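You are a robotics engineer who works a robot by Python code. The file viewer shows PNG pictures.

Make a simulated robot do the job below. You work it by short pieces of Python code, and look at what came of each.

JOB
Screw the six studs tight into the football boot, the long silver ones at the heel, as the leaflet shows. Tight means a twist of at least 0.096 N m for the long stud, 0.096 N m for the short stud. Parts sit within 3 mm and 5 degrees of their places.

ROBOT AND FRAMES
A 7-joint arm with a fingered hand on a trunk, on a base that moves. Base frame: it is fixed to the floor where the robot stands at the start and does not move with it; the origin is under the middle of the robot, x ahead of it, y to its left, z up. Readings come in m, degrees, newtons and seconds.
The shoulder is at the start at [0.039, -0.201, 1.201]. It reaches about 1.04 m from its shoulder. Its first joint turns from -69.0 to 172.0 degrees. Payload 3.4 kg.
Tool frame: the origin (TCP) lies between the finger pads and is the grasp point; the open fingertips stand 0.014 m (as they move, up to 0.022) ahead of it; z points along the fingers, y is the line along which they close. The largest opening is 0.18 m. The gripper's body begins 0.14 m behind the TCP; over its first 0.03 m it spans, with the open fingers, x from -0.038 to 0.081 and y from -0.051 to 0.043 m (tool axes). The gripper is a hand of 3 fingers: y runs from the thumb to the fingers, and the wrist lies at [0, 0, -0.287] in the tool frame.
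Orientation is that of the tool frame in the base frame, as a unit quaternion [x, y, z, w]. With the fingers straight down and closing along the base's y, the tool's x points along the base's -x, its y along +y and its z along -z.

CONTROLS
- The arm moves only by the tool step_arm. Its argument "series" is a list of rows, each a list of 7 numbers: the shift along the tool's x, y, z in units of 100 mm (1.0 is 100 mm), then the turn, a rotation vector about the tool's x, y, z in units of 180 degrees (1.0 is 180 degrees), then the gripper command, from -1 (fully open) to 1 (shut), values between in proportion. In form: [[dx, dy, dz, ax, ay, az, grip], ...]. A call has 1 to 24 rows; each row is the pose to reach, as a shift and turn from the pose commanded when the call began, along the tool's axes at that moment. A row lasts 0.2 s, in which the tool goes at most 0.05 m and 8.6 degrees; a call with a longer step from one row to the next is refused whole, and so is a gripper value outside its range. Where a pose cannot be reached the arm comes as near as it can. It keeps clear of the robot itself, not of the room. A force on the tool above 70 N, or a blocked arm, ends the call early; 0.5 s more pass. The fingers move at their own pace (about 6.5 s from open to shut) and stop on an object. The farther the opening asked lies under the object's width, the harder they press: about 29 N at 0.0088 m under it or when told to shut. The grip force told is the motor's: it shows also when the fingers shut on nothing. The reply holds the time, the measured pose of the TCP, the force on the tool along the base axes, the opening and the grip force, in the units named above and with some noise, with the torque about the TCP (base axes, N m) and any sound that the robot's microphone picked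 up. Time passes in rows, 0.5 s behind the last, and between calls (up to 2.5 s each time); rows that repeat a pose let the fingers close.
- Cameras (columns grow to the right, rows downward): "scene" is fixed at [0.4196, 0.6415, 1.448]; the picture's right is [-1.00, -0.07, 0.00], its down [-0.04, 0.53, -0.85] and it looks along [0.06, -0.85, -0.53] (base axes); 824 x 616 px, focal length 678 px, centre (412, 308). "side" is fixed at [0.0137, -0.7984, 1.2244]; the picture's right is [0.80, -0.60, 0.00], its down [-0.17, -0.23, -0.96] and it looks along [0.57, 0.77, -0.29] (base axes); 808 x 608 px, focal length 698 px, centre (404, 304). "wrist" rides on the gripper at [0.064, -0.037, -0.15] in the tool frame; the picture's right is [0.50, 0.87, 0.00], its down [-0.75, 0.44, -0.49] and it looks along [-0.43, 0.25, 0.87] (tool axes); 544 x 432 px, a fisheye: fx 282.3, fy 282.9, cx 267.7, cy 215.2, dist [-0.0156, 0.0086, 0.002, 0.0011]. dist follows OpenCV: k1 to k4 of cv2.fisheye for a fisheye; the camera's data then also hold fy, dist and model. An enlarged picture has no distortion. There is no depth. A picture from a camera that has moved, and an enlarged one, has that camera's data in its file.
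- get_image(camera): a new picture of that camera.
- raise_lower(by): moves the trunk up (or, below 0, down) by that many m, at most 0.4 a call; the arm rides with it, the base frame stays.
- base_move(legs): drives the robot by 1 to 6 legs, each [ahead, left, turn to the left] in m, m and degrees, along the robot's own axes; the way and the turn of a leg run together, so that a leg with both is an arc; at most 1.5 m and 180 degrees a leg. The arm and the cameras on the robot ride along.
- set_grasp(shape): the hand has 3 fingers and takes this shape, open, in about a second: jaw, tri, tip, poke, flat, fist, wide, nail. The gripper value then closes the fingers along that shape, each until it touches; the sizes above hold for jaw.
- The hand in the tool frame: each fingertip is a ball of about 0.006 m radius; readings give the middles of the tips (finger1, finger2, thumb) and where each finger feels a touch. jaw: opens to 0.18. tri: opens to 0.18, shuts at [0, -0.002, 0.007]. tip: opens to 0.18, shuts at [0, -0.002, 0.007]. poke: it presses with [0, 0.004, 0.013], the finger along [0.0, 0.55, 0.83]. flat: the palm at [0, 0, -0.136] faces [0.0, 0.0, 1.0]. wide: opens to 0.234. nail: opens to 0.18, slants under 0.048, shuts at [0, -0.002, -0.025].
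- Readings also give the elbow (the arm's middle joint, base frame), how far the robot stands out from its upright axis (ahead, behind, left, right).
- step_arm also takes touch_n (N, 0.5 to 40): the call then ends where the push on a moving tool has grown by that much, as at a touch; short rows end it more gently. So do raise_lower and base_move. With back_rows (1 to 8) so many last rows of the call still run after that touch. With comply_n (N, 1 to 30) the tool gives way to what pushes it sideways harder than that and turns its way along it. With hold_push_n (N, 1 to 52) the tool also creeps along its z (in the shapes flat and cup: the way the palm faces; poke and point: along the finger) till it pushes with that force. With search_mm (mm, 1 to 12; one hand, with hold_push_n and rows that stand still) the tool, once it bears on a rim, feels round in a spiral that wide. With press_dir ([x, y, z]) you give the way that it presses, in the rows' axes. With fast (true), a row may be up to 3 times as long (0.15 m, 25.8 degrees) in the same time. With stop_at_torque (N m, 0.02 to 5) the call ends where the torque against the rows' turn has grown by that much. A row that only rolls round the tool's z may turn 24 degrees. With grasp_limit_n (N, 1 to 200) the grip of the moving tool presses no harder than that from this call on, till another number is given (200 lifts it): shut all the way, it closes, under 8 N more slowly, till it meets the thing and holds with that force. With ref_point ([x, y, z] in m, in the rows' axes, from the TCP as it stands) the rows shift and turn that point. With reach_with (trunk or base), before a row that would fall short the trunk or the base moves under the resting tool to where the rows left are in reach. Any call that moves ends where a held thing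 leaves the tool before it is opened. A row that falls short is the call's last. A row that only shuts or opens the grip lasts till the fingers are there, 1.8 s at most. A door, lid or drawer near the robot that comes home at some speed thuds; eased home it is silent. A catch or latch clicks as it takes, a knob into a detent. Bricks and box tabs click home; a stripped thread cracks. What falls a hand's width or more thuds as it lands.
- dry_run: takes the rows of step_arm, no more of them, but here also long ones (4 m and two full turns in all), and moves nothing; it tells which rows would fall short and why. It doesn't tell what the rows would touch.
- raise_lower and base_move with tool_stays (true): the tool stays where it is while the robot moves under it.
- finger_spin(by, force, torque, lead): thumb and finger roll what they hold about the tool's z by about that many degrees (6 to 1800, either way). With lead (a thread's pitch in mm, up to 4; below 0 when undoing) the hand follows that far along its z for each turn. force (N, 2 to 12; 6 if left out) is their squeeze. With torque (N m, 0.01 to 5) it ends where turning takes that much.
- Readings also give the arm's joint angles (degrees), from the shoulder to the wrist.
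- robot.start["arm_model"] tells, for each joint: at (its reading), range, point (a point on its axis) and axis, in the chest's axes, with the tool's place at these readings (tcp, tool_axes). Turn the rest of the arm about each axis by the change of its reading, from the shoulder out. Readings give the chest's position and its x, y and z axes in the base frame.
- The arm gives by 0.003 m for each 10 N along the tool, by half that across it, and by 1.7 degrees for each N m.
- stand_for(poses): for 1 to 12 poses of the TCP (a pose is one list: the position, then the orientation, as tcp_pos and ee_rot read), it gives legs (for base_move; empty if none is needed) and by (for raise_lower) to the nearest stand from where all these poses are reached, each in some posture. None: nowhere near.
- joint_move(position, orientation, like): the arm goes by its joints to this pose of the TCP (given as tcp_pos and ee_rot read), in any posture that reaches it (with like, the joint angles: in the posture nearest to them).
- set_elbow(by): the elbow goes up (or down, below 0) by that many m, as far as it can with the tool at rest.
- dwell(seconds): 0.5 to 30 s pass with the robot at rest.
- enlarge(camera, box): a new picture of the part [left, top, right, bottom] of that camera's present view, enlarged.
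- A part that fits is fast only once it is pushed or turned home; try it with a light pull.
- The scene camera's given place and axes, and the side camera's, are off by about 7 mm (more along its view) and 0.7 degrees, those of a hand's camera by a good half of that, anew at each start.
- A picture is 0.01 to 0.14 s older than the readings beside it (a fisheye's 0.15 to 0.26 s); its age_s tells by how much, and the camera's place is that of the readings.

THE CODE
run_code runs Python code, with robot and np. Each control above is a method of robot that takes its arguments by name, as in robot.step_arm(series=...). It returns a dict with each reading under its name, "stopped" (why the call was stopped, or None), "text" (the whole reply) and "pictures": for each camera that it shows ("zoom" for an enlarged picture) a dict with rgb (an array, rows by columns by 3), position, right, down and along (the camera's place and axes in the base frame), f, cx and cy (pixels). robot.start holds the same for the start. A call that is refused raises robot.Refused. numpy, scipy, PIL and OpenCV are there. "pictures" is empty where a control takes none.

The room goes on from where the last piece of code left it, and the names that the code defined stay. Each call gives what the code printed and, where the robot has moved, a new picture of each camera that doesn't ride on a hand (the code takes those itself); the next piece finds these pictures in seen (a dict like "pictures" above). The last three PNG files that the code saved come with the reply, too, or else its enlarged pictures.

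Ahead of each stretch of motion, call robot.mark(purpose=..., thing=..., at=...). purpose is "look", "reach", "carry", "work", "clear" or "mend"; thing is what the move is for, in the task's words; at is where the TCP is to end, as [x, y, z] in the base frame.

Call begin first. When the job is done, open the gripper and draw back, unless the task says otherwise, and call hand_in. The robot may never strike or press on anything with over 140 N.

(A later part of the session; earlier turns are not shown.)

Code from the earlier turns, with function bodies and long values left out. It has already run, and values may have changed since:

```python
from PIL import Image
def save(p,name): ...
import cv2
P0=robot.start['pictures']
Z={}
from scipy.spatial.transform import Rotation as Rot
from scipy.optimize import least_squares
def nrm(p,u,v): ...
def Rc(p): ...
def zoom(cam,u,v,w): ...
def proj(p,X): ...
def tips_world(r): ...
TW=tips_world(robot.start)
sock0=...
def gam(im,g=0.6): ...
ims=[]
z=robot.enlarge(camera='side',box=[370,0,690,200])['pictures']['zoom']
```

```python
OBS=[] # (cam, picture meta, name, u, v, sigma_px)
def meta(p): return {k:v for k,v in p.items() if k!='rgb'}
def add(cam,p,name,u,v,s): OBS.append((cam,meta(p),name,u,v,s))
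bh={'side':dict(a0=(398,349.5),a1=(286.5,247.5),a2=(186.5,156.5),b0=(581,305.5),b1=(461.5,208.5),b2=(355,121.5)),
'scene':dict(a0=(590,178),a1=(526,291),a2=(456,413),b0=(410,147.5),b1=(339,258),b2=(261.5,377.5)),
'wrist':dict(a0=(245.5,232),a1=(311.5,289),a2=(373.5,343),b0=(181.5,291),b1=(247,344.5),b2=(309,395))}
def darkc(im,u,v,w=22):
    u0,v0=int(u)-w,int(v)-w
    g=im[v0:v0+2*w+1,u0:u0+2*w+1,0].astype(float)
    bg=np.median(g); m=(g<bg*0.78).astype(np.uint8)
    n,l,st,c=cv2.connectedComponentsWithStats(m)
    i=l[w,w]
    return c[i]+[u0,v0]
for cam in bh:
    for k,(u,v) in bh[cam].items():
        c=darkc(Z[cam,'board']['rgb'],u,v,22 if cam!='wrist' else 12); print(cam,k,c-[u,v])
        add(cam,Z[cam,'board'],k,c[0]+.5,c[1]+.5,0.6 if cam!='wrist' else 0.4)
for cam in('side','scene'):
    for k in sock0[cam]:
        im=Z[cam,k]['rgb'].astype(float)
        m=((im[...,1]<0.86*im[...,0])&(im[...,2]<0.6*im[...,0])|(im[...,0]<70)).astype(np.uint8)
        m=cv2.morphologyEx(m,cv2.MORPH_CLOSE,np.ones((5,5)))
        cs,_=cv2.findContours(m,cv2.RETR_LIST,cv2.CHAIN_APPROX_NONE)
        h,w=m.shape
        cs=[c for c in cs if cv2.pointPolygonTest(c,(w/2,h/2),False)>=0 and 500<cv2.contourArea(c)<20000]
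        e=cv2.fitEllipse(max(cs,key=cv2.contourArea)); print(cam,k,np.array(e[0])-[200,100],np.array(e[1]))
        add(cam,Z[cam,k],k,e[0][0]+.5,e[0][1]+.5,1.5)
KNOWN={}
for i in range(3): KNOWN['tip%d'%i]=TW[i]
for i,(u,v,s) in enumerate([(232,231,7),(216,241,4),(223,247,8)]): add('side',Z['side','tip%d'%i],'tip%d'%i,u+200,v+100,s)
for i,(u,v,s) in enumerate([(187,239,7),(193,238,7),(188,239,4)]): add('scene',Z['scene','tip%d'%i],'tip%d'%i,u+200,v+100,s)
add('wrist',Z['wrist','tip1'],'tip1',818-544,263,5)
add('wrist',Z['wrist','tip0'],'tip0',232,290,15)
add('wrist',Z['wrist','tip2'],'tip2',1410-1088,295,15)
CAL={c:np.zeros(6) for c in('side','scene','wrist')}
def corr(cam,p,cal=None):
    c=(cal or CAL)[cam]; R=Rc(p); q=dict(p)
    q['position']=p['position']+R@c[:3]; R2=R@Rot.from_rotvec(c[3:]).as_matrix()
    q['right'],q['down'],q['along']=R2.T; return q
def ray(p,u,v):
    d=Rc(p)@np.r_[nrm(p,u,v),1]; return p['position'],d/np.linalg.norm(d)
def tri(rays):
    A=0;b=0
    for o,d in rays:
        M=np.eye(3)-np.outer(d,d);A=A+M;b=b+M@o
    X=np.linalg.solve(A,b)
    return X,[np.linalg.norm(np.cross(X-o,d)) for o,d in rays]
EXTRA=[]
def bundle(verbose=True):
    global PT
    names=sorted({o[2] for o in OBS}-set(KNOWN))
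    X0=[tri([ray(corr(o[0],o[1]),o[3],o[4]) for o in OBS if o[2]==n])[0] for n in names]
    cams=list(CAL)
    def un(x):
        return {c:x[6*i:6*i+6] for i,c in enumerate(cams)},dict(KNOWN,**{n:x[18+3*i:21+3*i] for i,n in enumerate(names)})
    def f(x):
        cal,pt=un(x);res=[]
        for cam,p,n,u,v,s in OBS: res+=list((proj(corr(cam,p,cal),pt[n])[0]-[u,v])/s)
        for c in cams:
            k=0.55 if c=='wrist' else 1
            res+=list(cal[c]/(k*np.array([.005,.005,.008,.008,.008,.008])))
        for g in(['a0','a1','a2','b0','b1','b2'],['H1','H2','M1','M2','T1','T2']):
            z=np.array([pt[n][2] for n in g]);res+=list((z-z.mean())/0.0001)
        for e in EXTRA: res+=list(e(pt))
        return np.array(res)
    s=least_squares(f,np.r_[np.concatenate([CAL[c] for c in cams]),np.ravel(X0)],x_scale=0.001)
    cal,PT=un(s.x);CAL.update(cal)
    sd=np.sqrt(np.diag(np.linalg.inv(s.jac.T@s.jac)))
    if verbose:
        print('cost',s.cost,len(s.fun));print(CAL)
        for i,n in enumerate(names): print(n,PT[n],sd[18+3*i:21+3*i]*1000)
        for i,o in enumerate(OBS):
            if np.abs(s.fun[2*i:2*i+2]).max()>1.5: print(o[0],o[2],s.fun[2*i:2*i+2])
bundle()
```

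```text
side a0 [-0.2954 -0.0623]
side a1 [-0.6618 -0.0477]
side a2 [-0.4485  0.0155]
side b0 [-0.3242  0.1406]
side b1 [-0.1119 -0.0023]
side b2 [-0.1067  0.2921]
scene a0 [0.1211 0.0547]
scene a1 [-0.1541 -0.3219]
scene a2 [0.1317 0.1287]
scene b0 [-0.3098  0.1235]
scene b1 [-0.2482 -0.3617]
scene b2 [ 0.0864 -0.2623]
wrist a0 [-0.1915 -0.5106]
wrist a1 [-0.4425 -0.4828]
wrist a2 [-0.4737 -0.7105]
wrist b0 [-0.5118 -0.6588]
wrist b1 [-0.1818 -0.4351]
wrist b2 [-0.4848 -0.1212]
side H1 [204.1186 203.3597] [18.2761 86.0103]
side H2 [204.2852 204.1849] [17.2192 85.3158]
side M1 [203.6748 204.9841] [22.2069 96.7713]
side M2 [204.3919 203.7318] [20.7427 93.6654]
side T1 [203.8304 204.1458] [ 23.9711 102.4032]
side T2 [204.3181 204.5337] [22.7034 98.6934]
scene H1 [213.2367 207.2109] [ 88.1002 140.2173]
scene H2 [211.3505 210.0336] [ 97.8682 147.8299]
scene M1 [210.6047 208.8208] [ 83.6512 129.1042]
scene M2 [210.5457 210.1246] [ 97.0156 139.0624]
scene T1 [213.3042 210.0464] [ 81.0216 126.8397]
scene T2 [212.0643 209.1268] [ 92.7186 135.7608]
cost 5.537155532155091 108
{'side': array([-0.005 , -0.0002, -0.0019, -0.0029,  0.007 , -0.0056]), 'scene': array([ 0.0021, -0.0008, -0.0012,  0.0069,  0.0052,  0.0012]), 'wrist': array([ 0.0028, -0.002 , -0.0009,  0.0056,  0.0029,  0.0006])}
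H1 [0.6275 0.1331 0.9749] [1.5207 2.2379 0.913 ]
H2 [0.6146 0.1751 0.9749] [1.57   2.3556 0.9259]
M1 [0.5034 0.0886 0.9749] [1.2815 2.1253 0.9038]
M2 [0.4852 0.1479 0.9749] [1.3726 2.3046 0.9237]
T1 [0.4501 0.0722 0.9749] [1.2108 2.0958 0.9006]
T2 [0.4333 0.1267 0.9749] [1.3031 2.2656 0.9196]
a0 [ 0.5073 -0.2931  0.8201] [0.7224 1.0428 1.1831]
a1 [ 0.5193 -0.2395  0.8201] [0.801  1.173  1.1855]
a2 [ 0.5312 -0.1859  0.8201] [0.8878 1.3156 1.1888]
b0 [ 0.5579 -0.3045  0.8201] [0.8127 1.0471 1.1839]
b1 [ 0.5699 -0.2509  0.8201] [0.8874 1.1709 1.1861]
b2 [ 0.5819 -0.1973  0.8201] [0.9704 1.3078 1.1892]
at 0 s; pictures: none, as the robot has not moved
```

```python
cell={'L1':(0,0),'L2':(440,0),'R1':(880,0),'R2':(0,440),'R3':(440,440),'R4':(880,440)}
CN={'side':{
'L1':([(99,240),(187,224),(301,196),(324,185)],[(127,345),(216,329),(329,299),(353,286)]),
'L2':([(567,162),(686,206),(762,296),(720,337)],[(621,70),(737,112),(814,203)]),
'R1':([(980,182),(1035,235),(1164,238),(1231,187),(1174,131),(1052,127)],[(980,276),(1035,333),(1163,338),(1230,285)]),
'R2':([(199,513),(311,541),(316,657),(206,742),(93,712),(90,598)],[(356,610),(360,724),(250,810),(137,780)]),
'R3':([(558,531),(526,616),(644,694),(796,686),(826,600),(708,523)],[(516,730),(635,810),(785,802)]),
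'R4':([(986,642),(1128,774),(1163,760)],[(1044,571),(1082,561),(1221,692),(1187,704)])},
'scene':{
'L1':([(231,138),(299,176),(291,259),(214,297),(142,257)],[(318,211),(309,291),(231,331),(160,292)]),
'L2':([(692,143),(719,188),(699,278),(651,321)],[(625,124),(652,169),(632,259),(583,303),(557,255)]),
'R1':([(1037,152),(1017,209),(1087,250),(1180,235),(1201,178),(1131,138)],[(1016,277),(1086,318),(1179,301),(1200,243)]),
'R2':([(171,586),(192,646),(265,698),(318,688),(223,578)],[(128,641),(150,701),(224,753),(276,744)]),
'R3':([(606,618),(598,659),(665,682),(739,666),(746,624)],[(598,720),(664,744),(738,727)]),
'R4':([(1033,731),(1076,721),(1163,682),(1207,650)],[(999,657),(1042,645),(1129,607),(1172,576)])}}
def hexc(c,R,Rr,h):
    a=np.arange(6)*np.pi/3
    ring=np.c_[Rr*np.cos(a),Rr*np.sin(a),np.zeros(6)]
    return c+R.apply(ring+[0,0,h/2]),c+R.apply(ring-[0,0,h/2])
def fithex(views,dims=None,n=40,c0=None):
    # views: list of (corrected picture, top pts, bottom pts)
    if c0 is None: c0=tri([ray(p,*np.mean(list(t)+list(b),axis=0)) for p,t,b in views])[0]
    def f(x):
        Rr,h=dims or x[6:8]
        T,B=hexc(x[:3],Rot.from_rotvec(x[3:6]),Rr,h);res=[]
        for p,t,b in views:
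            for M,o in((T,t),(B,b)):
                q=proj(p,M)
                for u in o:
                    d=q-u;res+=list(d[np.argmin((d**2).sum(1))])
        return np.array(res)
    best=None
    for R0 in Rot.random(n,random_state=1):
        x0=np.r_[c0,R0.as_rotvec(),[] if dims else [0.0105,0.009]]
        s=least_squares(f,x0,x_scale=np.r_[[.001]*3,[.1]*3,[] if dims else [.001]*2],max_nfev=40)
        if (dims or (s.x[7]>0 and s.x[6]>0)) and(best is None or s.cost<best.cost):best=s
    x=best.x;return x[:3],Rot.from_rotvec(x[3:6]),x[6:],np.sqrt(np.mean(best.fun**2))
def studviews(k):
    V=[]
    for cam,off in(('side',(184,84)),('scene',(192,88))):
        t,b=CN[cam][k];o=np.array(off)-cell[k]+.5
        V.append((corr(cam,Z[cam,k]),np.array(t)+o,np.array(b)+o))
    return V
ST={}
for k in cell:
    c,R,d,e=fithex(studviews(k));ST[k]=(c,R);ax=R.apply([0,0,1])
    T,B=hexc(c,R,*d)
    print(k,c,'axis',ax,'tilt %.1f az %.1f'%(np.degrees(np.arccos(ax[2])),np.degrees(np.arctan2(ax[1],ax[0]))),d,'rms %.2f'%e,'lowest %.4f'%min(T[:,2].min(),B[:,2].min()))
    for a in(30,90,150):
        n=R.apply([np.cos(np.radians(a)),np.sin(np.radians(a)),0]);print('    flat normal',n,'az %.1f el %.1f'%(np.degrees(np.arctan2(n[1],n[0])),np.degrees(np.arcsin(n[2]))))
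```

```text
L1 [ 0.652  -0.3119  0.8109] axis [0.083  0.5095 0.8565] tilt 31.1 az 80.7 [0.0098 0.0085] rms 0.95 lowest 0.8022
    flat normal [-0.5159  0.7573 -0.4005] az 124.3 el -23.6
    flat normal [-0.9963  0.0248  0.0818] az 178.6 el 4.7
    flat normal [-0.4805 -0.7325  0.4823] az -123.3 el 28.8
L2 [ 0.4657 -0.2826  0.8127] axis [-0.8396 -0.2989 -0.4536] tilt 117.0 az -160.4 [0.0099 0.0085] rms 0.85 lowest 0.8030
    flat normal [-0.5147  0.7049  0.4881] az 126.1 el 29.2
    flat normal [-0.1068  0.9095 -0.4017] az 96.7 el -23.7
    flat normal [ 0.4079  0.2046 -0.8898] az 26.6 el -62.8
R1 [ 0.4473 -0.2078  0.8114] axis [0.0013 0.0056 1.    ] tilt 0.3 az 76.7 [0.0098 0.0085] rms 0.96 lowest 0.8071
    flat normal [ 0.9847 -0.1743 -0.0003] az -10.0 el -0.0
    flat normal [ 0.6433  0.7656 -0.0051] az 50.0 el -0.3
    flat normal [-0.3414  0.9399 -0.0048] az 110.0 el -0.3
R2 [ 0.4301 -0.2905  0.8108] axis [-0.5167 -0.0272  0.8558] tilt 31.2 az -177.0 [0.0098 0.0085] rms 1.04 lowest 0.8023
    flat normal [0.8098 0.3089 0.4987] az 20.9 el 29.9
    flat normal [0.1643 0.9778 0.1302] az 80.5 el 7.5
    flat normal [-0.6456  0.6689 -0.3685] az 134.0 el -21.6
R3 [ 0.4912 -0.4415  0.8115] axis [0.0023 0.003  1.    ] tilt 0.2 az 52.7 [0.0098 0.0085] rms 0.84 lowest 0.8072
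    flat normal [-0.4733  0.8809 -0.0015] az 118.2 el -0.1
    flat normal [-0.9995  0.0306  0.0022] az 178.2 el 0.1
    flat normal [-0.5263 -0.8503  0.0037] az -121.8 el 0.2
R4 [ 0.6398 -0.2125  0.8111] axis [-0.4301  0.364  -0.8262] tilt 145.7 az 139.8 [0.0097 0.0084] rms 0.67 lowest 0.8022
    flat normal [ 0.2099 -0.8497 -0.4837] az -76.1 el -28.9
    flat normal [-0.6555 -0.7551  0.0085] az -131.0 el 0.5
    flat normal [-0.8654  0.0946  0.4921] az 173.8 el 29.5
at 0 s; pictures: none, as the robot has not moved
```

```python
ZT=0.8022
def onz(cam,u,v,z,p=None):
    o,d=ray(corr(cam,p or P0[cam]),u,v);return o+d*(z-o[2])/d[2]
def t2(a,b): return tri([ray(corr('side',P0['side']),*a),ray(corr('scene',P0['scene']),*b)])
print('leaflet top-left',t2((590,195),(56,251)),'bottom-left',t2((502,359),(193,431)),'bottom-right',t2((703,492),(318,290)))
print('bracket',t2((693,66),(25,69)))
print('table',onz('scene',510,305,ZT),onz('scene',462,600,ZT),onz('scene',320,283,ZT),onz('side',153,278,ZT),onz('side',390,600,ZT))
for z in (1.35,1.4,1.45): print('shelf',onz('side',274,22,z),onz('side',380,0,z),onz('scene',205,3,z))
zb=Z['side','board']
print('board top',[onz('side',u,v,0.8201,zb) for u,v in [(45,121),(373,56),(753,351),(379,445)]])
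print('board base',[onz('side',u,v,ZT,zb) for u,v in [(13,168),(380,537),(791,428)]])
# stud profile
for k,cam,pts in [('L1','side',[(118,125),(135,95),(207,77),(247,95),(118,234),(303,190),(238,381),(276,372),(283,351),(220,362),(215,331),(275,318)]),('R1','side',[(1105-880,112),(1006-880,186),(1206-880,186),(1050-880,135)]),('R4','scene',[(1060-880,569-440),(1084-880,568-440),(1049-880,588-440),(1097-880,586-440),(1113-880,744-440),(1165-880,716-440),(1186-880,668-440),(1055-880,728-440)])]:
    c,R=ST[k];ax=R.apply([0,0,1]);p=corr(cam,Z[cam,k]);off=(184,84) if cam=='side' else (192,88)
    v=c-p['position'];s=np.cross(ax,v);s/=np.linalg.norm(s);n=np.cross(s,ax)
    for u in pts:
        o,d=ray(p,u[0]+off[0],u[1]+off[1]);X=o+d*((c-o)@n)/(d@n)-c
        print(k,'r %.1f z %.1f'%(X@s*1000,X@ax*1000))
```

```text
leaflet top-left (array([ 0.9158, -0.0905,  1.0663]), [np.float64(0.00023658354528362954), np.float64(0.00023658354528396358)]) bottom-left (array([ 0.7719, -0.0556,  0.8088]), [np.float64(0.0008446894762538555), np.float64(0.0008446894762538144)]) bottom-right (array([ 0.6726, -0.4638,  0.8069]), [np.float64(0.0012561966923387738), np.float64(0.0012561966923390264)])
bracket (array([ 0.9661, -0.2112,  1.2599]), [np.float64(0.0004283956354615558), np.float64(0.0004283956354611623)])
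table [ 0.3091 -0.4402  0.8022] [0.3941 0.1808 0.8022] [ 0.6745 -0.4973  0.8022] [0.4917 0.7999 0.8022] [ 0.3046 -0.3911  0.8022]
shelf [0.6978 0.54   1.35  ] [0.6507 0.1108 1.35  ] [ 0.6922 -0.1298  1.35  ]
shelf [0.9737 1.0752 1.4   ] [0.9078 0.4742 1.4   ] [0.5539 0.2587 1.4   ]
shelf [1.2497 1.6105 1.45  ] [1.1649 0.8376 1.45  ] [0.4155 0.6473 1.45  ]
board top [array([ 0.5139, -0.1464,  0.8201]), array([ 0.6148, -0.169 ,  0.8201]), array([ 0.5752, -0.3439,  0.8201]), array([ 0.4747, -0.3213,  0.8201])]
board base [array([ 0.5113, -0.1355,  0.8022]), array([ 0.4691, -0.3287,  0.8022]), array([ 0.5798, -0.3534,  0.8022])]
L1 r 5.3 z 12.8
L1 r 3.4 z 14.8
L1 r -2.6 z 14.9
L1 r -5.3 z 12.7
L1 r 7.7 z 4.3
L1 r -7.5 z 4.3
L1 r 1.7 z -9.2
L1 r -1.5 z -9.2
L1 r -2.5 z -7.7
L1 r 2.6 z -7.5
L1 r 2.4 z -5.0
L1 r -2.6 z -5.0
R1 r 0.1 z 10.5
R1 r 7.8 z 4.1
R1 r -7.8 z 4.1
R1 r 4.4 z 8.5
R4 r -0.4 z -9.9
R4 r 1.9 z -8.9
R4 r -2.2 z -8.6
R4 r 2.3 z -6.7
R4 r -2.9 z 8.9
R4 r 3.1 z 8.5
R4 r 7.0 z 4.9
R4 r -7.6 z 4.8
at 0 s; pictures: none, as the robot has not moved
```

```python
from scipy.spatial.transform import Slerp
from scipy.interpolate import PchipInterpolator
LAST=dict(robot.start)
CMD={'p':np.array(LAST['tcp_pos']),'R':Rot.from_quat(LAST['ee_rot']),'g':-1.0}
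def G(w): return float(np.clip(1-2*w/0.18,-1,1))
def unit(v): v=np.array(v,float);return v/np.linalg.norm(v)
def frame(z,thumb):
    z=unit(z);t=np.array(thumb,float);y=-unit(t-z*(t@z));return Rot.from_matrix(np.c_[np.cross(y,z),y,z])
def azv(a,el=0): a,el=np.radians([a,el]);return np.array([np.cos(a)*np.cos(el),np.sin(a)*np.cos(el),np.sin(el)])
def torows(poses):
    Ri=CMD['R'].inv()
    return [[*map(float,Ri.apply(p-CMD['p'])*10),*map(float,(Ri*R).as_rotvec()/np.pi),float(g)] for p,R,g in poses]
def path(ways,n,g,ease=True):
    # ways: list of (p,R); smooth path from the commanded pose
    ps=np.array([CMD['p']]+[w[0] for w in ways]);Rs=Rot.concatenate([CMD['R']]+[w[1] for w in ways])
    d=[max(np.linalg.norm(ps[i+1]-ps[i])/0.05,(Rs[i].inv()*Rs[i+1]).magnitude()/0.15,1e-3)**0.75 for i in range(len(ways))]
    s=np.r_[0,np.cumsum(d)];s/=s[-1]
    t=np.arange(1,n+1)/n
    if ease: t=0.35*t+0.65*(3*t**2-2*t**3)
    t=np.clip(t,0,1)
    P=PchipInterpolator(s,ps)(t);RR=Slerp(s,Rs)(t)
    return [(P[i],RR[i],g) for i in range(n)]
def brief(r):
    skip=('elbow','trunk travel','robot x','stands out','chest')
    print('\n'.join(l for l in r['text'].split('\n') if not l.startswith(skip)));print('stopped:',r['stopped'])
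def sync(r):
    CMD['p']=np.array(r['tcp_pos']);CMD['R']=Rot.from_quat(r['ee_rot'])
def run(poses,quiet=False,**kw):
    global LAST
    r=robot.step_arm(series=torows(poses),**kw);LAST=r
    CMD['p'],CMD['R'],CMD['g']=np.array(poses[-1][0]),poses[-1][1],poses[-1][2]
    e=np.array(r['tcp_pos'])-CMD['p'];ea=np.degrees((Rot.from_quat(r['ee_rot'])*CMD['R'].inv()).as_rotvec())
    if not quiet: brief(r)
    print('err mm',e*1000,'deg',ea)
    if r['stopped'] or 'hold_push_n' in kw or 'comply_n' in kw or np.linalg.norm(e)>0.003: sync(r)
    return r
def mark(purpose,thing,at): robot.mark(purpose=purpose,thing=thing,at=[float(x) for x in at])
def flat(k,a): return ST[k][1].apply(azv(a))
c,R=ST['L1'];ax=R.apply([0,0,1])
Rg=frame(-ax,flat('L1',150))
hov=c+ax*(0.007+0.005+0.035)
ps=path([(hov+ax*0.07,Rg),(hov,Rg)],24,G(0.026))
print(robot.dry_run(series=torows(ps))['text'])
for k in('H1','H2'):
  for a in(-120,-60,0,-180):
    print(k,a,robot.dry_run(series=torows([(hov,Rg,0),(PT[k]+[0,0,0.05],frame([0,0,-1],azv(a)),0),(PT[k]+[0,0,0.01],frame([0,0,-1],azv(a)),0)]))['text'])
```

```text
would fall short: row 13, 14, 15, 16, 17, 18, 19, 20, 21, 22, 23, 24 (row 13: joint 1, 2 at its end (1 is at the shoulder); short by 0.005 m and 1.0 degrees; another posture of the arm reaches the last pose; with reach_with the robot looks for a place from which the rows are in reach)
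fingertips at the last pose, as now bent (base frame): [[0.606, -0.218, 0.808], [0.751, -0.293, 0.839], [0.609, -0.361, 0.893]]
H1 -120 would fall short: row 1, 2, 3 (row 1: joint 1, 2 at its end (1 is at the shoulder); short by 0.077 m and 7.0 degrees; another posture of the arm reaches the last pose; with reach_with the robot looks for a place from which the rows are in reach)
fingertips at the last pose, as now bent (base frame): [[0.579, 0.217, 0.978], [0.723, 0.135, 0.978], [0.579, 0.051, 0.978]]
H1 -60 would fall short: row 1, 2, 3 (row 1: joint 1, 2 at its end (1 is at the shoulder); short by 0.077 m and 7.0 degrees; another posture of the arm reaches the last pose; with reach_with the robot looks for a place from which the rows are in reach)
fingertips at the last pose, as now bent (base frame): [[0.531, 0.134, 0.978], [0.675, 0.217, 0.978], [0.675, 0.051, 0.979]]
H1 0 would fall short: row 1, 2, 3 (row 1: joint 1, 2 at its end (1 is at the shoulder); short by 0.077 m and 7.0 degrees; another posture of the arm reaches the last pose; with reach_with the robot looks for a place from which the rows are in reach)
fingertips at the last pose, as now bent (base frame): [[0.579, 0.051, 0.978], [0.579, 0.217, 0.978], [0.723, 0.134, 0.978]]
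H1 -180 would fall short: row 1, 2, 3 (row 1: joint 1, 2 at its end (1 is at the shoulder); short by 0.077 m and 7.0 degrees; another posture of the arm reaches the last pose; with reach_with the robot looks for a place from which the rows are in reach)
fingertips at the last pose, as now bent (base frame): [[0.675, 0.217, 0.978], [0.675, 0.051, 0.979], [0.531, 0.134, 0.978]]
H2 -120 would fall short: row 1, 2, 3 (row 1: joint 1, 2 at its end (1 is at the shoulder); short by 0.077 m and 7.0 degrees; another posture of the arm reaches the last pose; with reach_with the robot looks for a place from which the rows are in reach)
fingertips at the last pose, as now bent (base frame): [[0.566, 0.26, 0.978], [0.71, 0.177, 0.978], [0.566, 0.093, 0.978]]
H2 -60 would fall short: row 1, 2, 3 (row 1: joint 1, 2 at its end (1 is at the shoulder); short by 0.077 m and 7.0 degrees; another posture of the arm reaches the last pose; with reach_with the robot looks for a place from which the rows are in reach)
fingertips at the last pose, as now bent (base frame): [[0.518, 0.177, 0.978], [0.662, 0.26, 0.978], [0.662, 0.093, 0.978]]
H2 0 would fall short: row 1, 2, 3 (row 1: joint 1, 2 at its end (1 is at the shoulder); short by 0.077 m and 7.0 degrees; another posture of the arm reaches the last pose; with reach_with the robot looks for a place from which the rows are in reach)
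fingertips at the last pose, as now bent (base frame): [[0.566, 0.093, 0.978], [0.566, 0.259, 0.978], [0.71, 0.177, 0.978]]
H2 -180 would fall short: row 1, 2, 3 (row 1: joint 1, 2 at its end (1 is at the shoulder); short by 0.077 m and 7.0 degrees; another posture of the arm reaches the last pose; with reach_with the robot looks for a place from which the rows are in reach)
fingertips at the last pose, as now bent (base frame): [[0.662, 0.26, 0.978], [0.662, 0.094, 0.978], [0.518, 0.176, 0.978]]
at 0 s; pictures: scene, side
```

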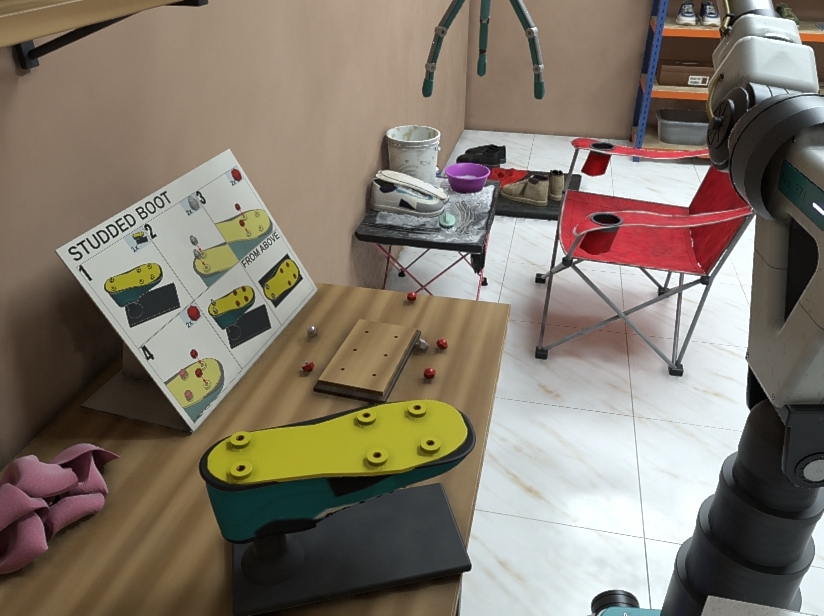

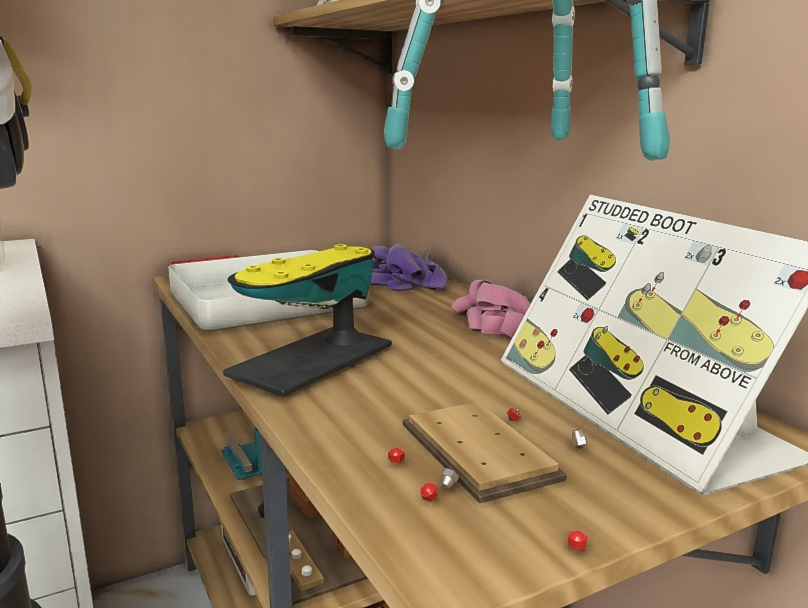

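```python
AM=robot.start['arm_model'];Q0=np.array(AM['at']);RNG=np.array(AM['range'])
APT=np.array(AM['point']);AAX=np.array([unit(a) for a in AM['axis']])
def rotm(a,t):
    K=np.array([[0,-a[2],a[1]],[a[2],0,-a[0]],[-a[1],a[0],0]]);return np.eye(3)+np.sin(t)*K+(1-np.cos(t))*K@K
def fk(q,dz=0,chest=None):
    cp,cA=chest or (np.array(LAST['chest position']),np.array(LAST['chest axes']).T)
    R=cA.copy();t=cp+[0,0,dz];pts=[]
    for i in range(7):
        pts.append(R@APT[i]+t)
        M=rotm(AAX[i],np.radians(q[i]-Q0[i]));t=t+R@(APT[i]-M@APT[i]);R=R@M
    return R@np.array(AM['tcp'])+t,R@np.array(AM['tool_axes']).T,np.array(pts)
print(fk(Q0))
def ik(p,R,q0,dz=0,w=0.002,chest=None):
    Rm=R.as_matrix();mid=RNG.mean(1);half=(RNG[:,1]-RNG[:,0])/2
    def f(q):
        a,B,_=fk(q,dz,chest);return np.r_[(a-p)*10,Rot.from_matrix(B@Rm.T).as_rotvec()*3,w*((q-mid)/half)**3*5,w*(q-q0)/100]
    s=least_squares(f,np.clip(q0,RNG[:,0]+.1,RNG[:,1]-.1),bounds=RNG.T,max_nfev=60)
    return s.x,np.linalg.norm(s.fun[:6])
rs=np.random.RandomState(0)
for nm,p,R_ in[('L1',hov,Rg),('H1',PT['H1']+[0,0,.012],frame([0,0,-1],azv(-120))),('H2',PT['H2']+[0,0,.012],frame([0,0,-1],azv(-120))),('T2',PT['T2']+[0,0,.012],frame([0,0,-1],azv(-120))),('R3',ST['R3'][0]+[0,0,.007],frame([0,0,-1],azv(-120)))]:
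    seen_=[]
    for i in range(10):
        q,e=ik(p,R_,rs.uniform(*RNG.T))
        if e<0.01 and all(np.abs(q-s).max()>25 for s in seen_): seen_.append(q);print(nm,q.round(0),fk(q)[2][3])
```

```text
(array([ 0.3807, -0.446 ,  1.2013]), array([[-1.0001, -0.0006,  0.0004],
       [-0.0006,  1.    , -0.0047],
       [-0.0004, -0.0047, -1.    ]]), array([[ 0.0397, -0.1261,  1.2008],
       [ 0.0398, -0.201 ,  1.2008],
       [ 0.0297, -0.297 ,  1.2641],
       [ 0.0378, -0.5202,  1.4182],
       [ 0.1496, -0.5352,  1.4531],
       [ 0.3806, -0.4447,  1.4886],
       [ 0.3806, -0.445 ,  1.4335]]))
L1 [  96.   25. -110.   57. -101.   96.  152.] [ 0.4012 -0.3369  1.2054]
L1 [ 52. -17.  21.  80. 115. 110.  86.] [ 0.3354 -0.0965  0.9753]
L1 [114. -23. 143.  72.  15.  53. 113.] [ 0.3885 -0.0713  1.3044]
L1 [  53.  -15.    7.   60.  -49. -111.  -69.] [ 0.3427 -0.1058  0.981 ]
H1 [ 96.   0. -81.  72.  89. -99.  12.] [ 0.4242 -0.1695  1.2189]
H2 [105.  -5. -95.  67. 103. -89.  12.] [ 0.4131 -0.1334  1.2728]
T2 [111.  10. -95. 113. 106. -82.  41.] [ 0.4067 -0.2385  1.3151]
T2 [ 145.   -7. -141.   98.  -25.   50.  172.] [ 0.2966 -0.1345  1.4815]
R3 [ 67. -20.  76. 112. 112. 103.  33.] [ 0.3748 -0.0989  1.0381]
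R3 [  33.   64.  -22.   91. -112.   99.  131.] [ 0.1515 -0.5427  1.0597]
R3 [ 103.  -16.  118.   91. -100.  -65. -130.] [ 0.415  -0.1242  1.2502]
R3 [ 43.  73. -46. 113.  76. -91. -26.] [ 0.143  -0.5619  1.11  ]
R3 [-42. 119.  17. 113.  98. -53. -24.] [ 0.2014 -0.5327  1.3144]
R3 [-42. 126.   4.  92. -58.  46. 126.] [ 0.2276 -0.5092  1.3381]
at 0 s; pictures: none, as the robot has not moved
```

```python
def tilted(az,t): return -azv(az,90-t)
need=[('L1',ST['L1'][0],tilted(81,31)),('H1',PT['H1']+[0,0,.012],[0,0,-1]),('H2',PT['H2']+[0,0,.05],[0,0,-1]),('T2',PT['T2']+[0,0,.05],[0,0,-1]),('R3',ST['R3'][0],[0,0,-1]),('R1',ST['R1'][0],[0,0,-1]),('L2',ST['L2'][0],tilted(-160,45)),('R2',ST['R2'][0],tilted(-177,31)),('R4',ST['R4'][0],tilted(140,45))]
print(robot.stand_for(poses=[[*map(float,p),*map(float,frame(z,azv(-60)).as_quat())] for n,p,z in need])['text'])
cp,cA=np.array(LAST['chest position']),np.array(LAST['chest axes']).T
for dy,dz in[(0,0),(0,0.15),(0.18,0),(0.18,0.15)]:
    print(dy,dz)
    for n,p,z in need:
        q,e=ik(p,frame(z,azv(-40)),np.array([80,30,-80,80,-90,90,100.]),chest=(cp+[0,dy,dz],cA),w=0.01)
        print('  ',n,q.round(0),'%.3f'%e)
print(onz('side',92,597,0),onz('side',50,340,0.9),onz('side',36,240,0.9))
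```

```text
legs: [[0.15, 0.0, 0.0]]
by: 0.1
0 0
   L1 [  93.   27. -111.   57. -103.   92.   68.] 0.000
   H1 [ 105.   -2. -100.   47.  -75.   90.   88.] 0.001
   H2 [ 108.   -8. -100.   41.  -72.   93.   88.] 0.002
   T2 [ 117.    9. -102.   91.  -67.   82.  118.] 0.000
   R3 [ 76.  75. -83.  90. -95.  80.  55.] 0.000
   R1 [ 85.  58. -94. 111. -99.  81.  94.] 0.000
   L2 [  43.   91.  -68.  131. -142.   30.  115.] 0.003
   R2 [  35.   85.  -52.  136. -134.   60.  104.] 0.002
   R4 [  94.   32. -112.   99. -136.   86.  118.] 0.001
0 0.15
   L1 [  76.   19. -104.   39. -112.   82.   64.] 0.000
   H1 [ 90.  -2. -97.  47. -88.  82.  89.] 0.001
   H2 [ 93.  -7. -97.  44. -86.  85.  91.] 0.001
   T2 [  99.    8. -102.   92.  -85.   78.  123.] 0.000
   R3 [ 58.  68. -80.  79. -99.  65.  52.] 0.000
   R1 [  65.   53.  -90.  100. -112.   71.   91.] 0.000
   L2 [ -23.   34.    9.  110. -128.   42.   44.] 0.001
   R2 [ -11.   59.  -15.  122. -151.   57.   86.] 0.002
   R4 [  78.   26. -113.   84. -147.   78.  122.] 0.001
0.18 0
   L1 [  91.   41. -105.   52. -110.   87.   51.] 0.000
   H1 [ 107.   23. -103.   69.  -76.   88.   84.] 0.000
   H2 [ 111.   18. -104.   67.  -72.   89.   87.] 0.000
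   T2 [ 117.   36. -102.  108.  -71.   86.  110.] 0.000
   R3 [ 72.  78. -79.  65. -90.  79.  26.] 0.000
   R1 [ 73.  78. -81. 103. -97.  80.  66.] 0.000
   L2 [  65.  103. -107.  112.  -27.    5.  -13.] 0.001
   R2 [  40.  105.  -68.  115. -105.   27.   68.] 0.001
   R4 [  84.   58.  -99.  103. -145.   77.   98.] 0.001
0.18 0.15
   L1 [  74.   31. -100.   32. -114.   74.   48.] 0.000
   H1 [ 92.  23. -99.  68. -88.  80.  86.] 0.000
   H2 [  96.   19. -100.   69.  -85.   82.   90.] 0.000
   T2 [  98.   36. -102.  110.  -89.   80.  114.] 0.000
   R3 [ 55.  69. -75.  52. -87.  64.  21.] 0.000
   R1 [  55.   70.  -79.   92. -105.   65.   64.] 0.000
   L2 [  83.   85. -130.   94. -147.   -7.  113.] 0.010
   R2 [  19.   89.  -58.  103. -129.   20.   85.] 0.002
   R4 [  72.   49. -103.   88. -156.   67.  109.] 0.001
[0.2718 0.8339 0.    ] [0.1635 0.1903 0.9   ] [0.2776 0.9034 0.9   ]
at 0 s; pictures: scene, side
```

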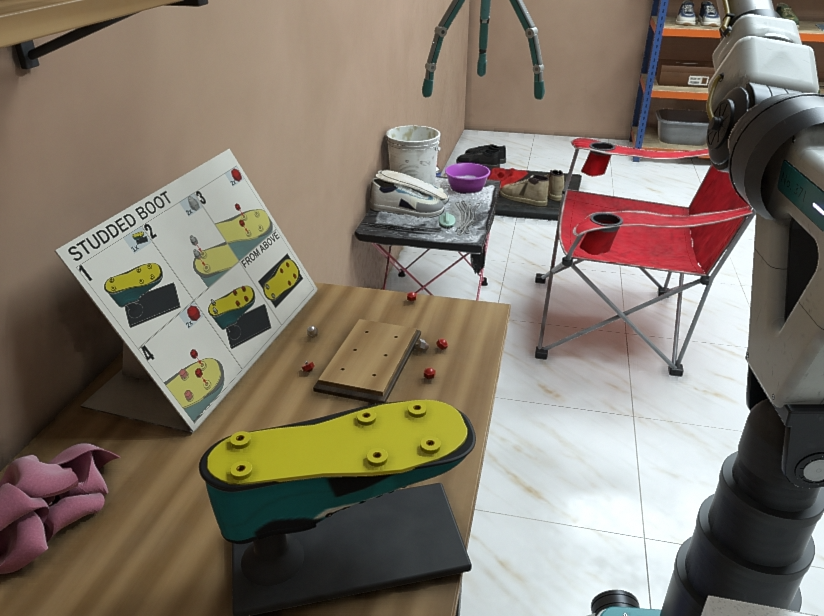

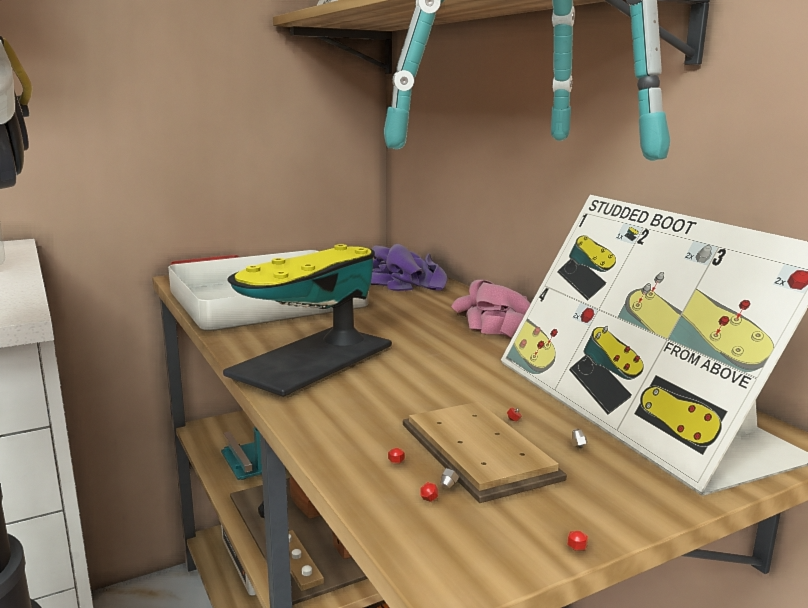

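```python
def sf(p,R,off=(0,0,0)): return robot.stand_for(poses=[[*map(float,p-np.array(off)),*map(float,R.as_quat())]])['text'].replace('\n',' ')
for off in[(0,0,0),(0,0.12,0),(0.02,0.15,0.0),(0.05,0.15,0.05)]:
    print(off)
    for n,p,z in need: print('  ',n,sf(p,frame(z,azv(-60)),off))
z=zoom('wrist',440,120,100);save(z,'a.png');print(meta(z))
```

```text
(0, 0, 0)
   L1 legs: [] by: -0.1
   H1 legs: [[0.15, 0.0, 0.0]] by: 0.0
   H2 legs: [[0.15, 0.0, 0.0]] by: 0.0
   T2 legs: [] by: 0.0
   R3 legs: [] by: 0.0
   R1 legs: [] by: 0.0
   L2 legs: [] by: 0.0
   R2 legs: [] by: 0.0
   R4 legs: [] by: 0.0
(0, 0.12, 0)
   L1 legs: [[0.075, 0.0, 0.0]] by: 0.0
   H1 legs: [[0.075, 0.0, 0.0]] by: 0.0
   H2 legs: [[0.075, 0.0, 0.0]] by: 0.0
   T2 legs: [] by: 0.0
   R3 legs: [] by: 0.0
   R1 legs: [] by: 0.0
   L2 legs: [] by: 0.0
   R2 legs: [] by: 0.0
   R4 legs: [] by: 0.0
(0.02, 0.15, 0.0)
   L1 legs: [] by: -0.1
   H1 legs: [] by: 0.0
   H2 legs: [] by: 0.0
   T2 legs: [] by: 0.0
   R3 legs: [] by: 0.0
   R1 legs: [] by: 0.0
   L2 legs: [] by: 0.0
   R2 legs: [] by: 0.0
   R4 legs: [] by: 0.0
(0.05, 0.15, 0.05)
   L1 legs: [] by: -0.1
   H1 legs: [] by: 0.0
   H2 legs: [] by: 0.0
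   T2 legs: [] by: 0.0
   R3 legs: [] by: 0.0
   R1 legs: [] by: 0.0
   L2 legs: [] by: 0.0
   R2 legs: [] by: 0.0
   R4 legs: [] by: 0.0
Traceback (most recent call last):
  File "code13", line 6, in <module>
    z=zoom('wrist',440,120,100);save(z,'a.png');print(meta(z))
  File "code4", line 11, in zoom
    return robot.enlarge(camera=cam,box=[float(u-w*asp),float(v-w),float(u+w*asp),float(v+w)])['pictures']['zoom']
           ~~~~~~~~~~~~~^^^^^^^^^^^^^^^^^^^^^^^^^^^^^^^^^^^^^^^^^^^^^^^^^^^^^^^^^^^^^^^^^^^^^^
Refused: 565.9259259259259 is not a number from 0 to 544
at 0 s; pictures: scene, side
```

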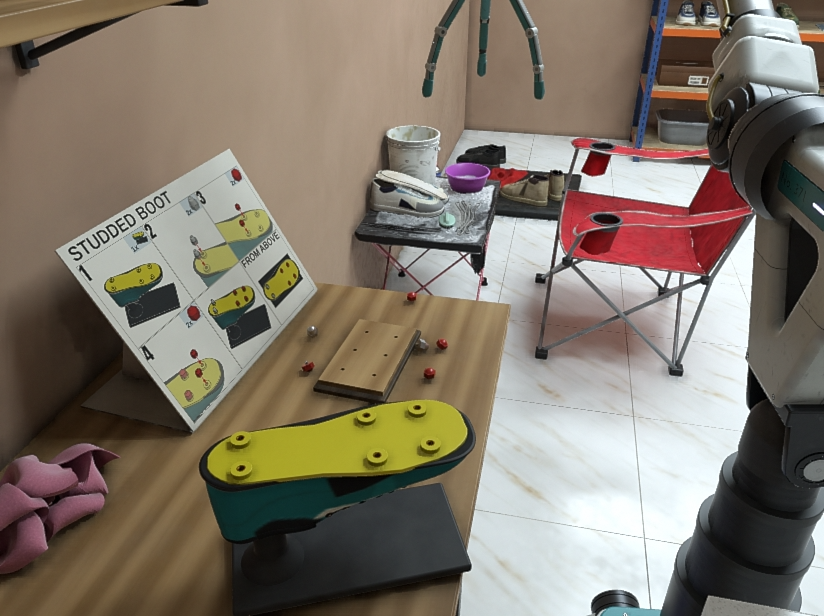

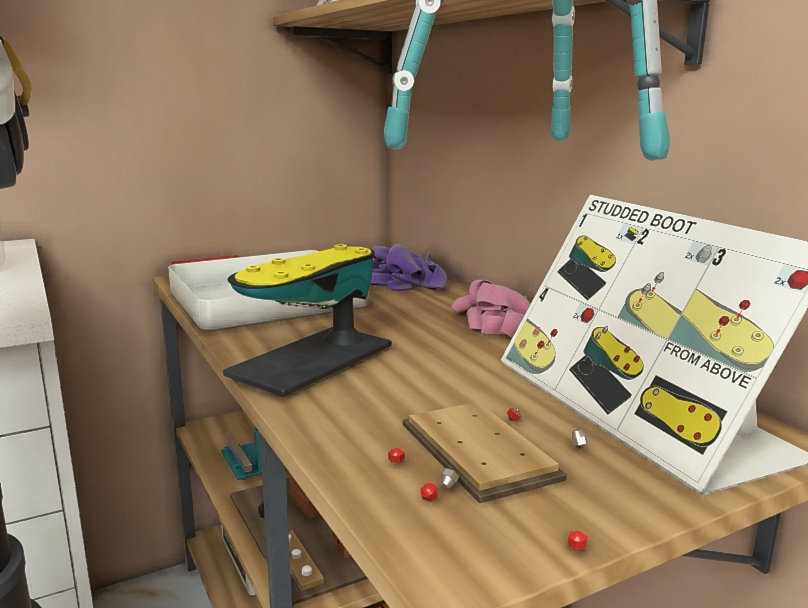

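```python
z=robot.enlarge(camera='wrist',box=[300,0,500,170])['pictures']['zoom'];print(meta(z))
im=z['rgb'].copy();pc=corr('wrist',z)
for x in np.arange(-0.3,0.41,0.1):
    for y in np.arange(-0.3,0.61,0.1):
        u,v=proj(pc,np.array([x,y,0.03]))[0]
        cv2.circle(im,(int(u),int(v)),2,(255,0,0) if abs(x)<.01 or abs(y)<.01 else (0,0,255),-1)
Image.fromarray(im).resize((1088,1088)).save('a.png')
for off in[(0.05,0.12,0),(0.07,0.12,0),(0.06,0.15,0)]:
    print(off,robot.stand_for(poses=[[*map(float,p-np.array(off)),*map(float,frame(z_,azv(-60)).as_quat())] for n,p,z_ in need])['text'])
```

```text
{'position': array([ 0.3183, -0.4894,  1.349 ]), 'right': array([-0.4996,  0.8662,  0.001 ]), 'down': array([0.7541, 0.4343, 0.4927]), 'along': array([ 0.4264,  0.247 , -0.8702]), 'f': 388.3, 'cx': -45.2, 'cy': 575.4, 'age_s': 0.212}
(0.05, 0.12, 0) legs: []
by: 0.0
(0.07, 0.12, 0) legs: []
by: 0.0
(0.06, 0.15, 0) legs: []
by: 0.0
at 0 s; pictures: scene, side, a.png
```

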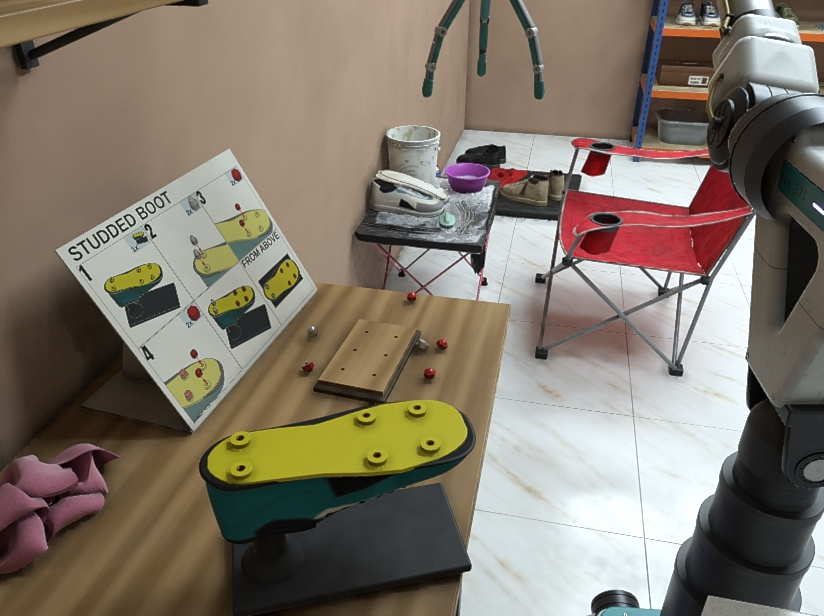

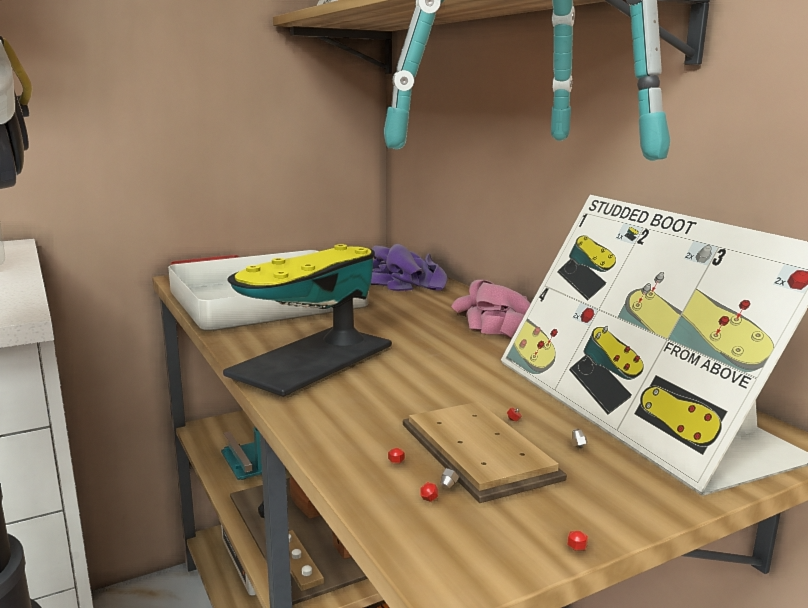

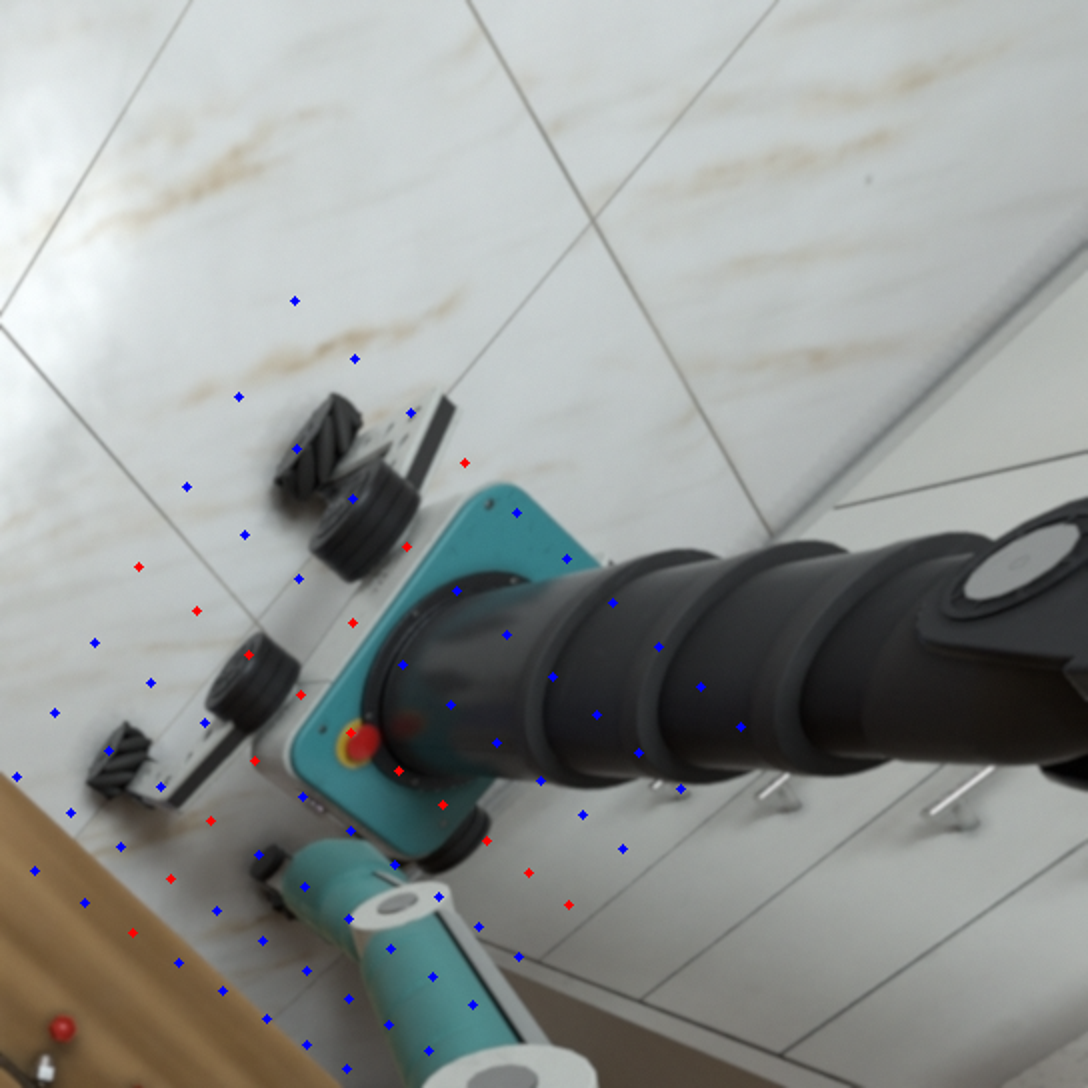

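```python
c,R=ST['L1'];ax=R.apply([0,0,1])
Rg=frame(-ax,flat('L1',270))
hov=c+ax*0.047
mark('reach','long silver stud',hov)
r=robot.base_move(legs=[[0.06,0.13,0]]);LAST=r;print(r['text'])
r=robot.set_grasp(shape='tip');LAST=r;brief(r);sync(r)
pre=c+ax*0.19+[-0.05,-0.02,0]
q,e=ik(pre,Rg,np.array([85,40,-90,70,-100,90,20.]),w=0.01);print(q,e)
q2,e=ik(hov,Rg,q,w=0.01);print(q2,e)
```

```text
clock: 4.3
tcp_pos: [0.4124, -0.3855, 1.1983]
ee_rot: [0.0, 1.0, 0.001, -0.001]
ft_force: [0.5, 0.3, 0.2]
moment: [-0.03, -0.02, 0.02]
grip_width: 0.1801
grasp_force: 0.1
shape: jaw
fingertips: [[0.0825, 0.0479, 0.0069], [-0.0834, 0.0477, 0.0067], [0.0008, -0.0968, 0.0067]]
joint angles: [12.7, 123.7, 2.8, 95.0, -55.5, 98.6, 95.7]
elbow: [0.0658, -0.4549, 1.4177]
trunk travel left (down, up): [-0.309, 0.234]
robot x, y, heading: [0.0297, 0.0663, -0.3]
stands out: [0.475, 0.285, 0.26, 0.608]
chest position: [0.0528, 0.0595, 1.2012]
chest axes: [[0.9978, 0.0003, -0.0665], [0.0001, 1.0, 0.0057], [0.0665, -0.0057, 0.9978]]
stops so far: 1
stopped in leg 1: the robot was blocked (the scanner: something stands in the base's way); the commanded pose is now the measured one
clock: 5.2
tcp_pos: [0.4125, -0.3855, 1.1983]
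ee_rot: [0.0, 1.0, 0.001, -0.001]
ft_force: [-0.2, 0.1, 0.7]
moment: [0.0, 0.03, -0.01]
grip_width: 0.1801
grasp_force: 0.0
shape: tip
fingertips: [[0.0825, 0.0479, 0.0069], [-0.0834, 0.0477, 0.0067], [0.0008, -0.0968, 0.0067]]
joint angles: [12.7, 123.7, 2.8, 95.0, -55.5, 98.6, 95.7]
stops so far: 1
stopped: None
[ 115.2298   33.6176 -119.7368   78.4102  -89.5716  100.4486   38.2547] 0.0005550537767979167
[  98.996    34.9871 -113.2164   67.0599 -101.5655   93.5704   32.3171] 0.0004174314093511835
at 5 s; pictures: scene, side
```

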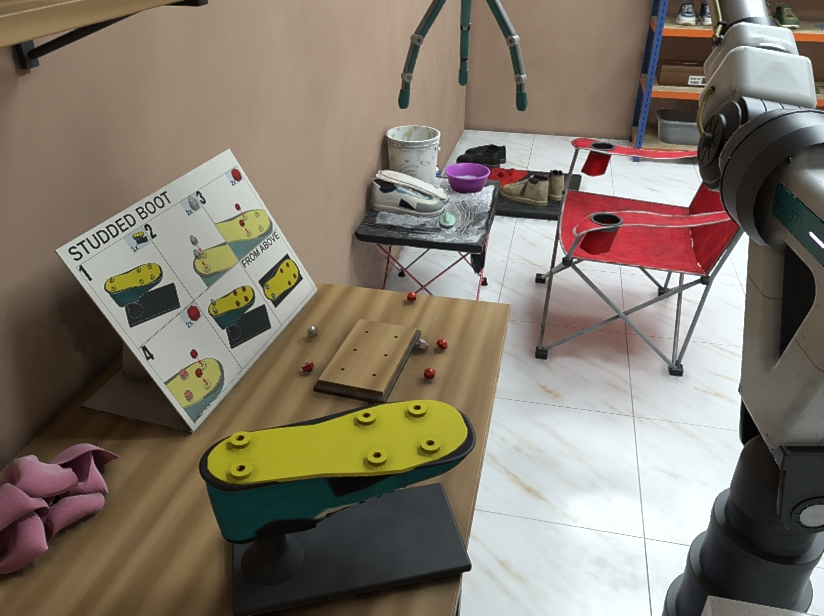

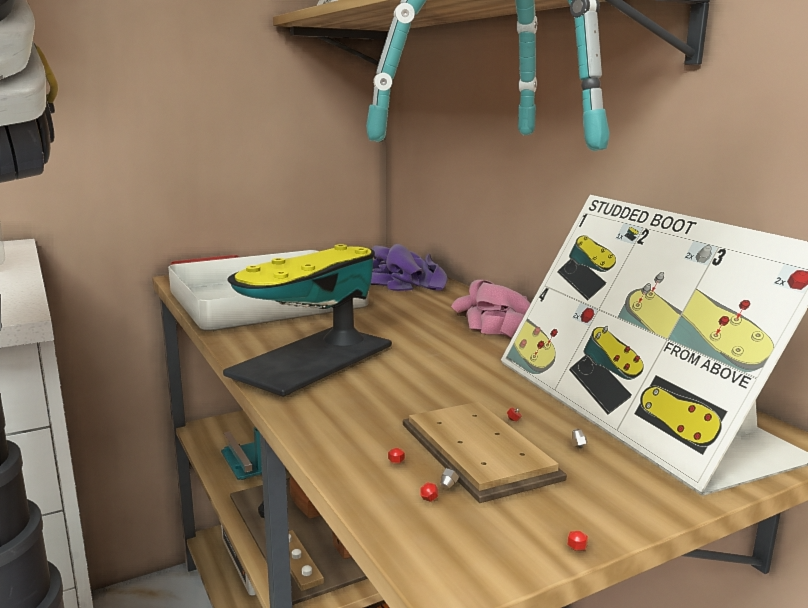

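```python
for n,p,z_ in need:
    q_,e=ik(p,frame(z_,azv(-60)),np.array([80,30,-80,80,-90,90,100.]),w=0.01)
    print('  ',n,sf(p,frame(z_,azv(-60))),'|',sf(p,frame(z_,azv(-60)),(0,0.08,0)),q_.round(0),'%.3f'%e)
print('leg',onz('side',270,450,0.77))
z=robot.enlarge(camera='wrist',box=[280,0,520,200])['pictures']['zoom'];Image.fromarray(z['rgb']).resize((900,900)).save('a.png')
def tipview(r,w={'side':40,'scene':20}):
    TW=tips_world(r);ims=[];zs={}
    for cam in('side','scene'):
        for i in range(3):
            u,v=proj(corr(cam,P0[cam]),TW[i])[0]
            z=zoom(cam,u,v,w[cam]);zs[cam,i]=z;pc=corr(cam,z)
            im=gam(z['rgb'],0.7); q=proj(pc,TW[i])[0];d=((TW[i]-z['position'])@z['along'])
            cv2.circle(im,(int(q[0]),int(q[1])),int(z['f']*0.006/d),(255,0,0),1); cv2.drawMarker(im,(int(q[0]),int(q[1])),(255,0,0),0,10)
            ims.append(im[100:500,200:600])
    Image.fromarray(np.vstack([np.hstack(ims[:3]),np.hstack(ims[3:])])).save('b.png');return zs
zs=tipview(LAST)
```

```text
L1 legs: [] by: -0.1 | legs: [] by: -0.1 [  94.   37. -110.   66. -106.   91.   87.] 0.000
   H1 legs: [[0.075, -0.075, 0.0]] by: 0.0 | legs: [] by: 0.0 [ 108.   10. -103.   66.  -73.   86.  114.] 0.000
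   H2 legs: [[0.075, -0.075, 0.0], [0.0, 0.0, 15.0]] by: 0.0 | legs: [] by: 0.0 [ 111.    5. -103.   62.  -69.   88.  115.] 0.001
   T2 legs: [] by: 0.0 | legs: [] by: 0.0 [ 121.   18. -105.  104.  -66.   79.  140.] 0.001
   R3 legs: [] by: 0.0 | legs: [] by: 0.0 [ 67.  82. -75.  88. -93.  79.  66.] 0.000
   R1 legs: [] by: 0.0 | legs: [] by: 0.0 [  78.   70.  -88.  115. -100.   81.  106.] 0.000
   L2 legs: [] by: 0.0 | legs: [] by: 0.0 [  69.  101.  -99.  125. -125.   17.  106.] 0.003
   R2 legs: [] by: 0.0 | legs: [] by: 0.0 [  58.   99.  -80.  134. -129.   45.  116.] 0.002
   R4 legs: [] by: 0.0 | legs: [] by: 0.0 [  86.   46. -102.  108. -144.   90.  138.] 0.001
leg [ 0.3664 -0.0379  0.77  ]
at 5 s; pictures: scene, side, a.png, b.png
```

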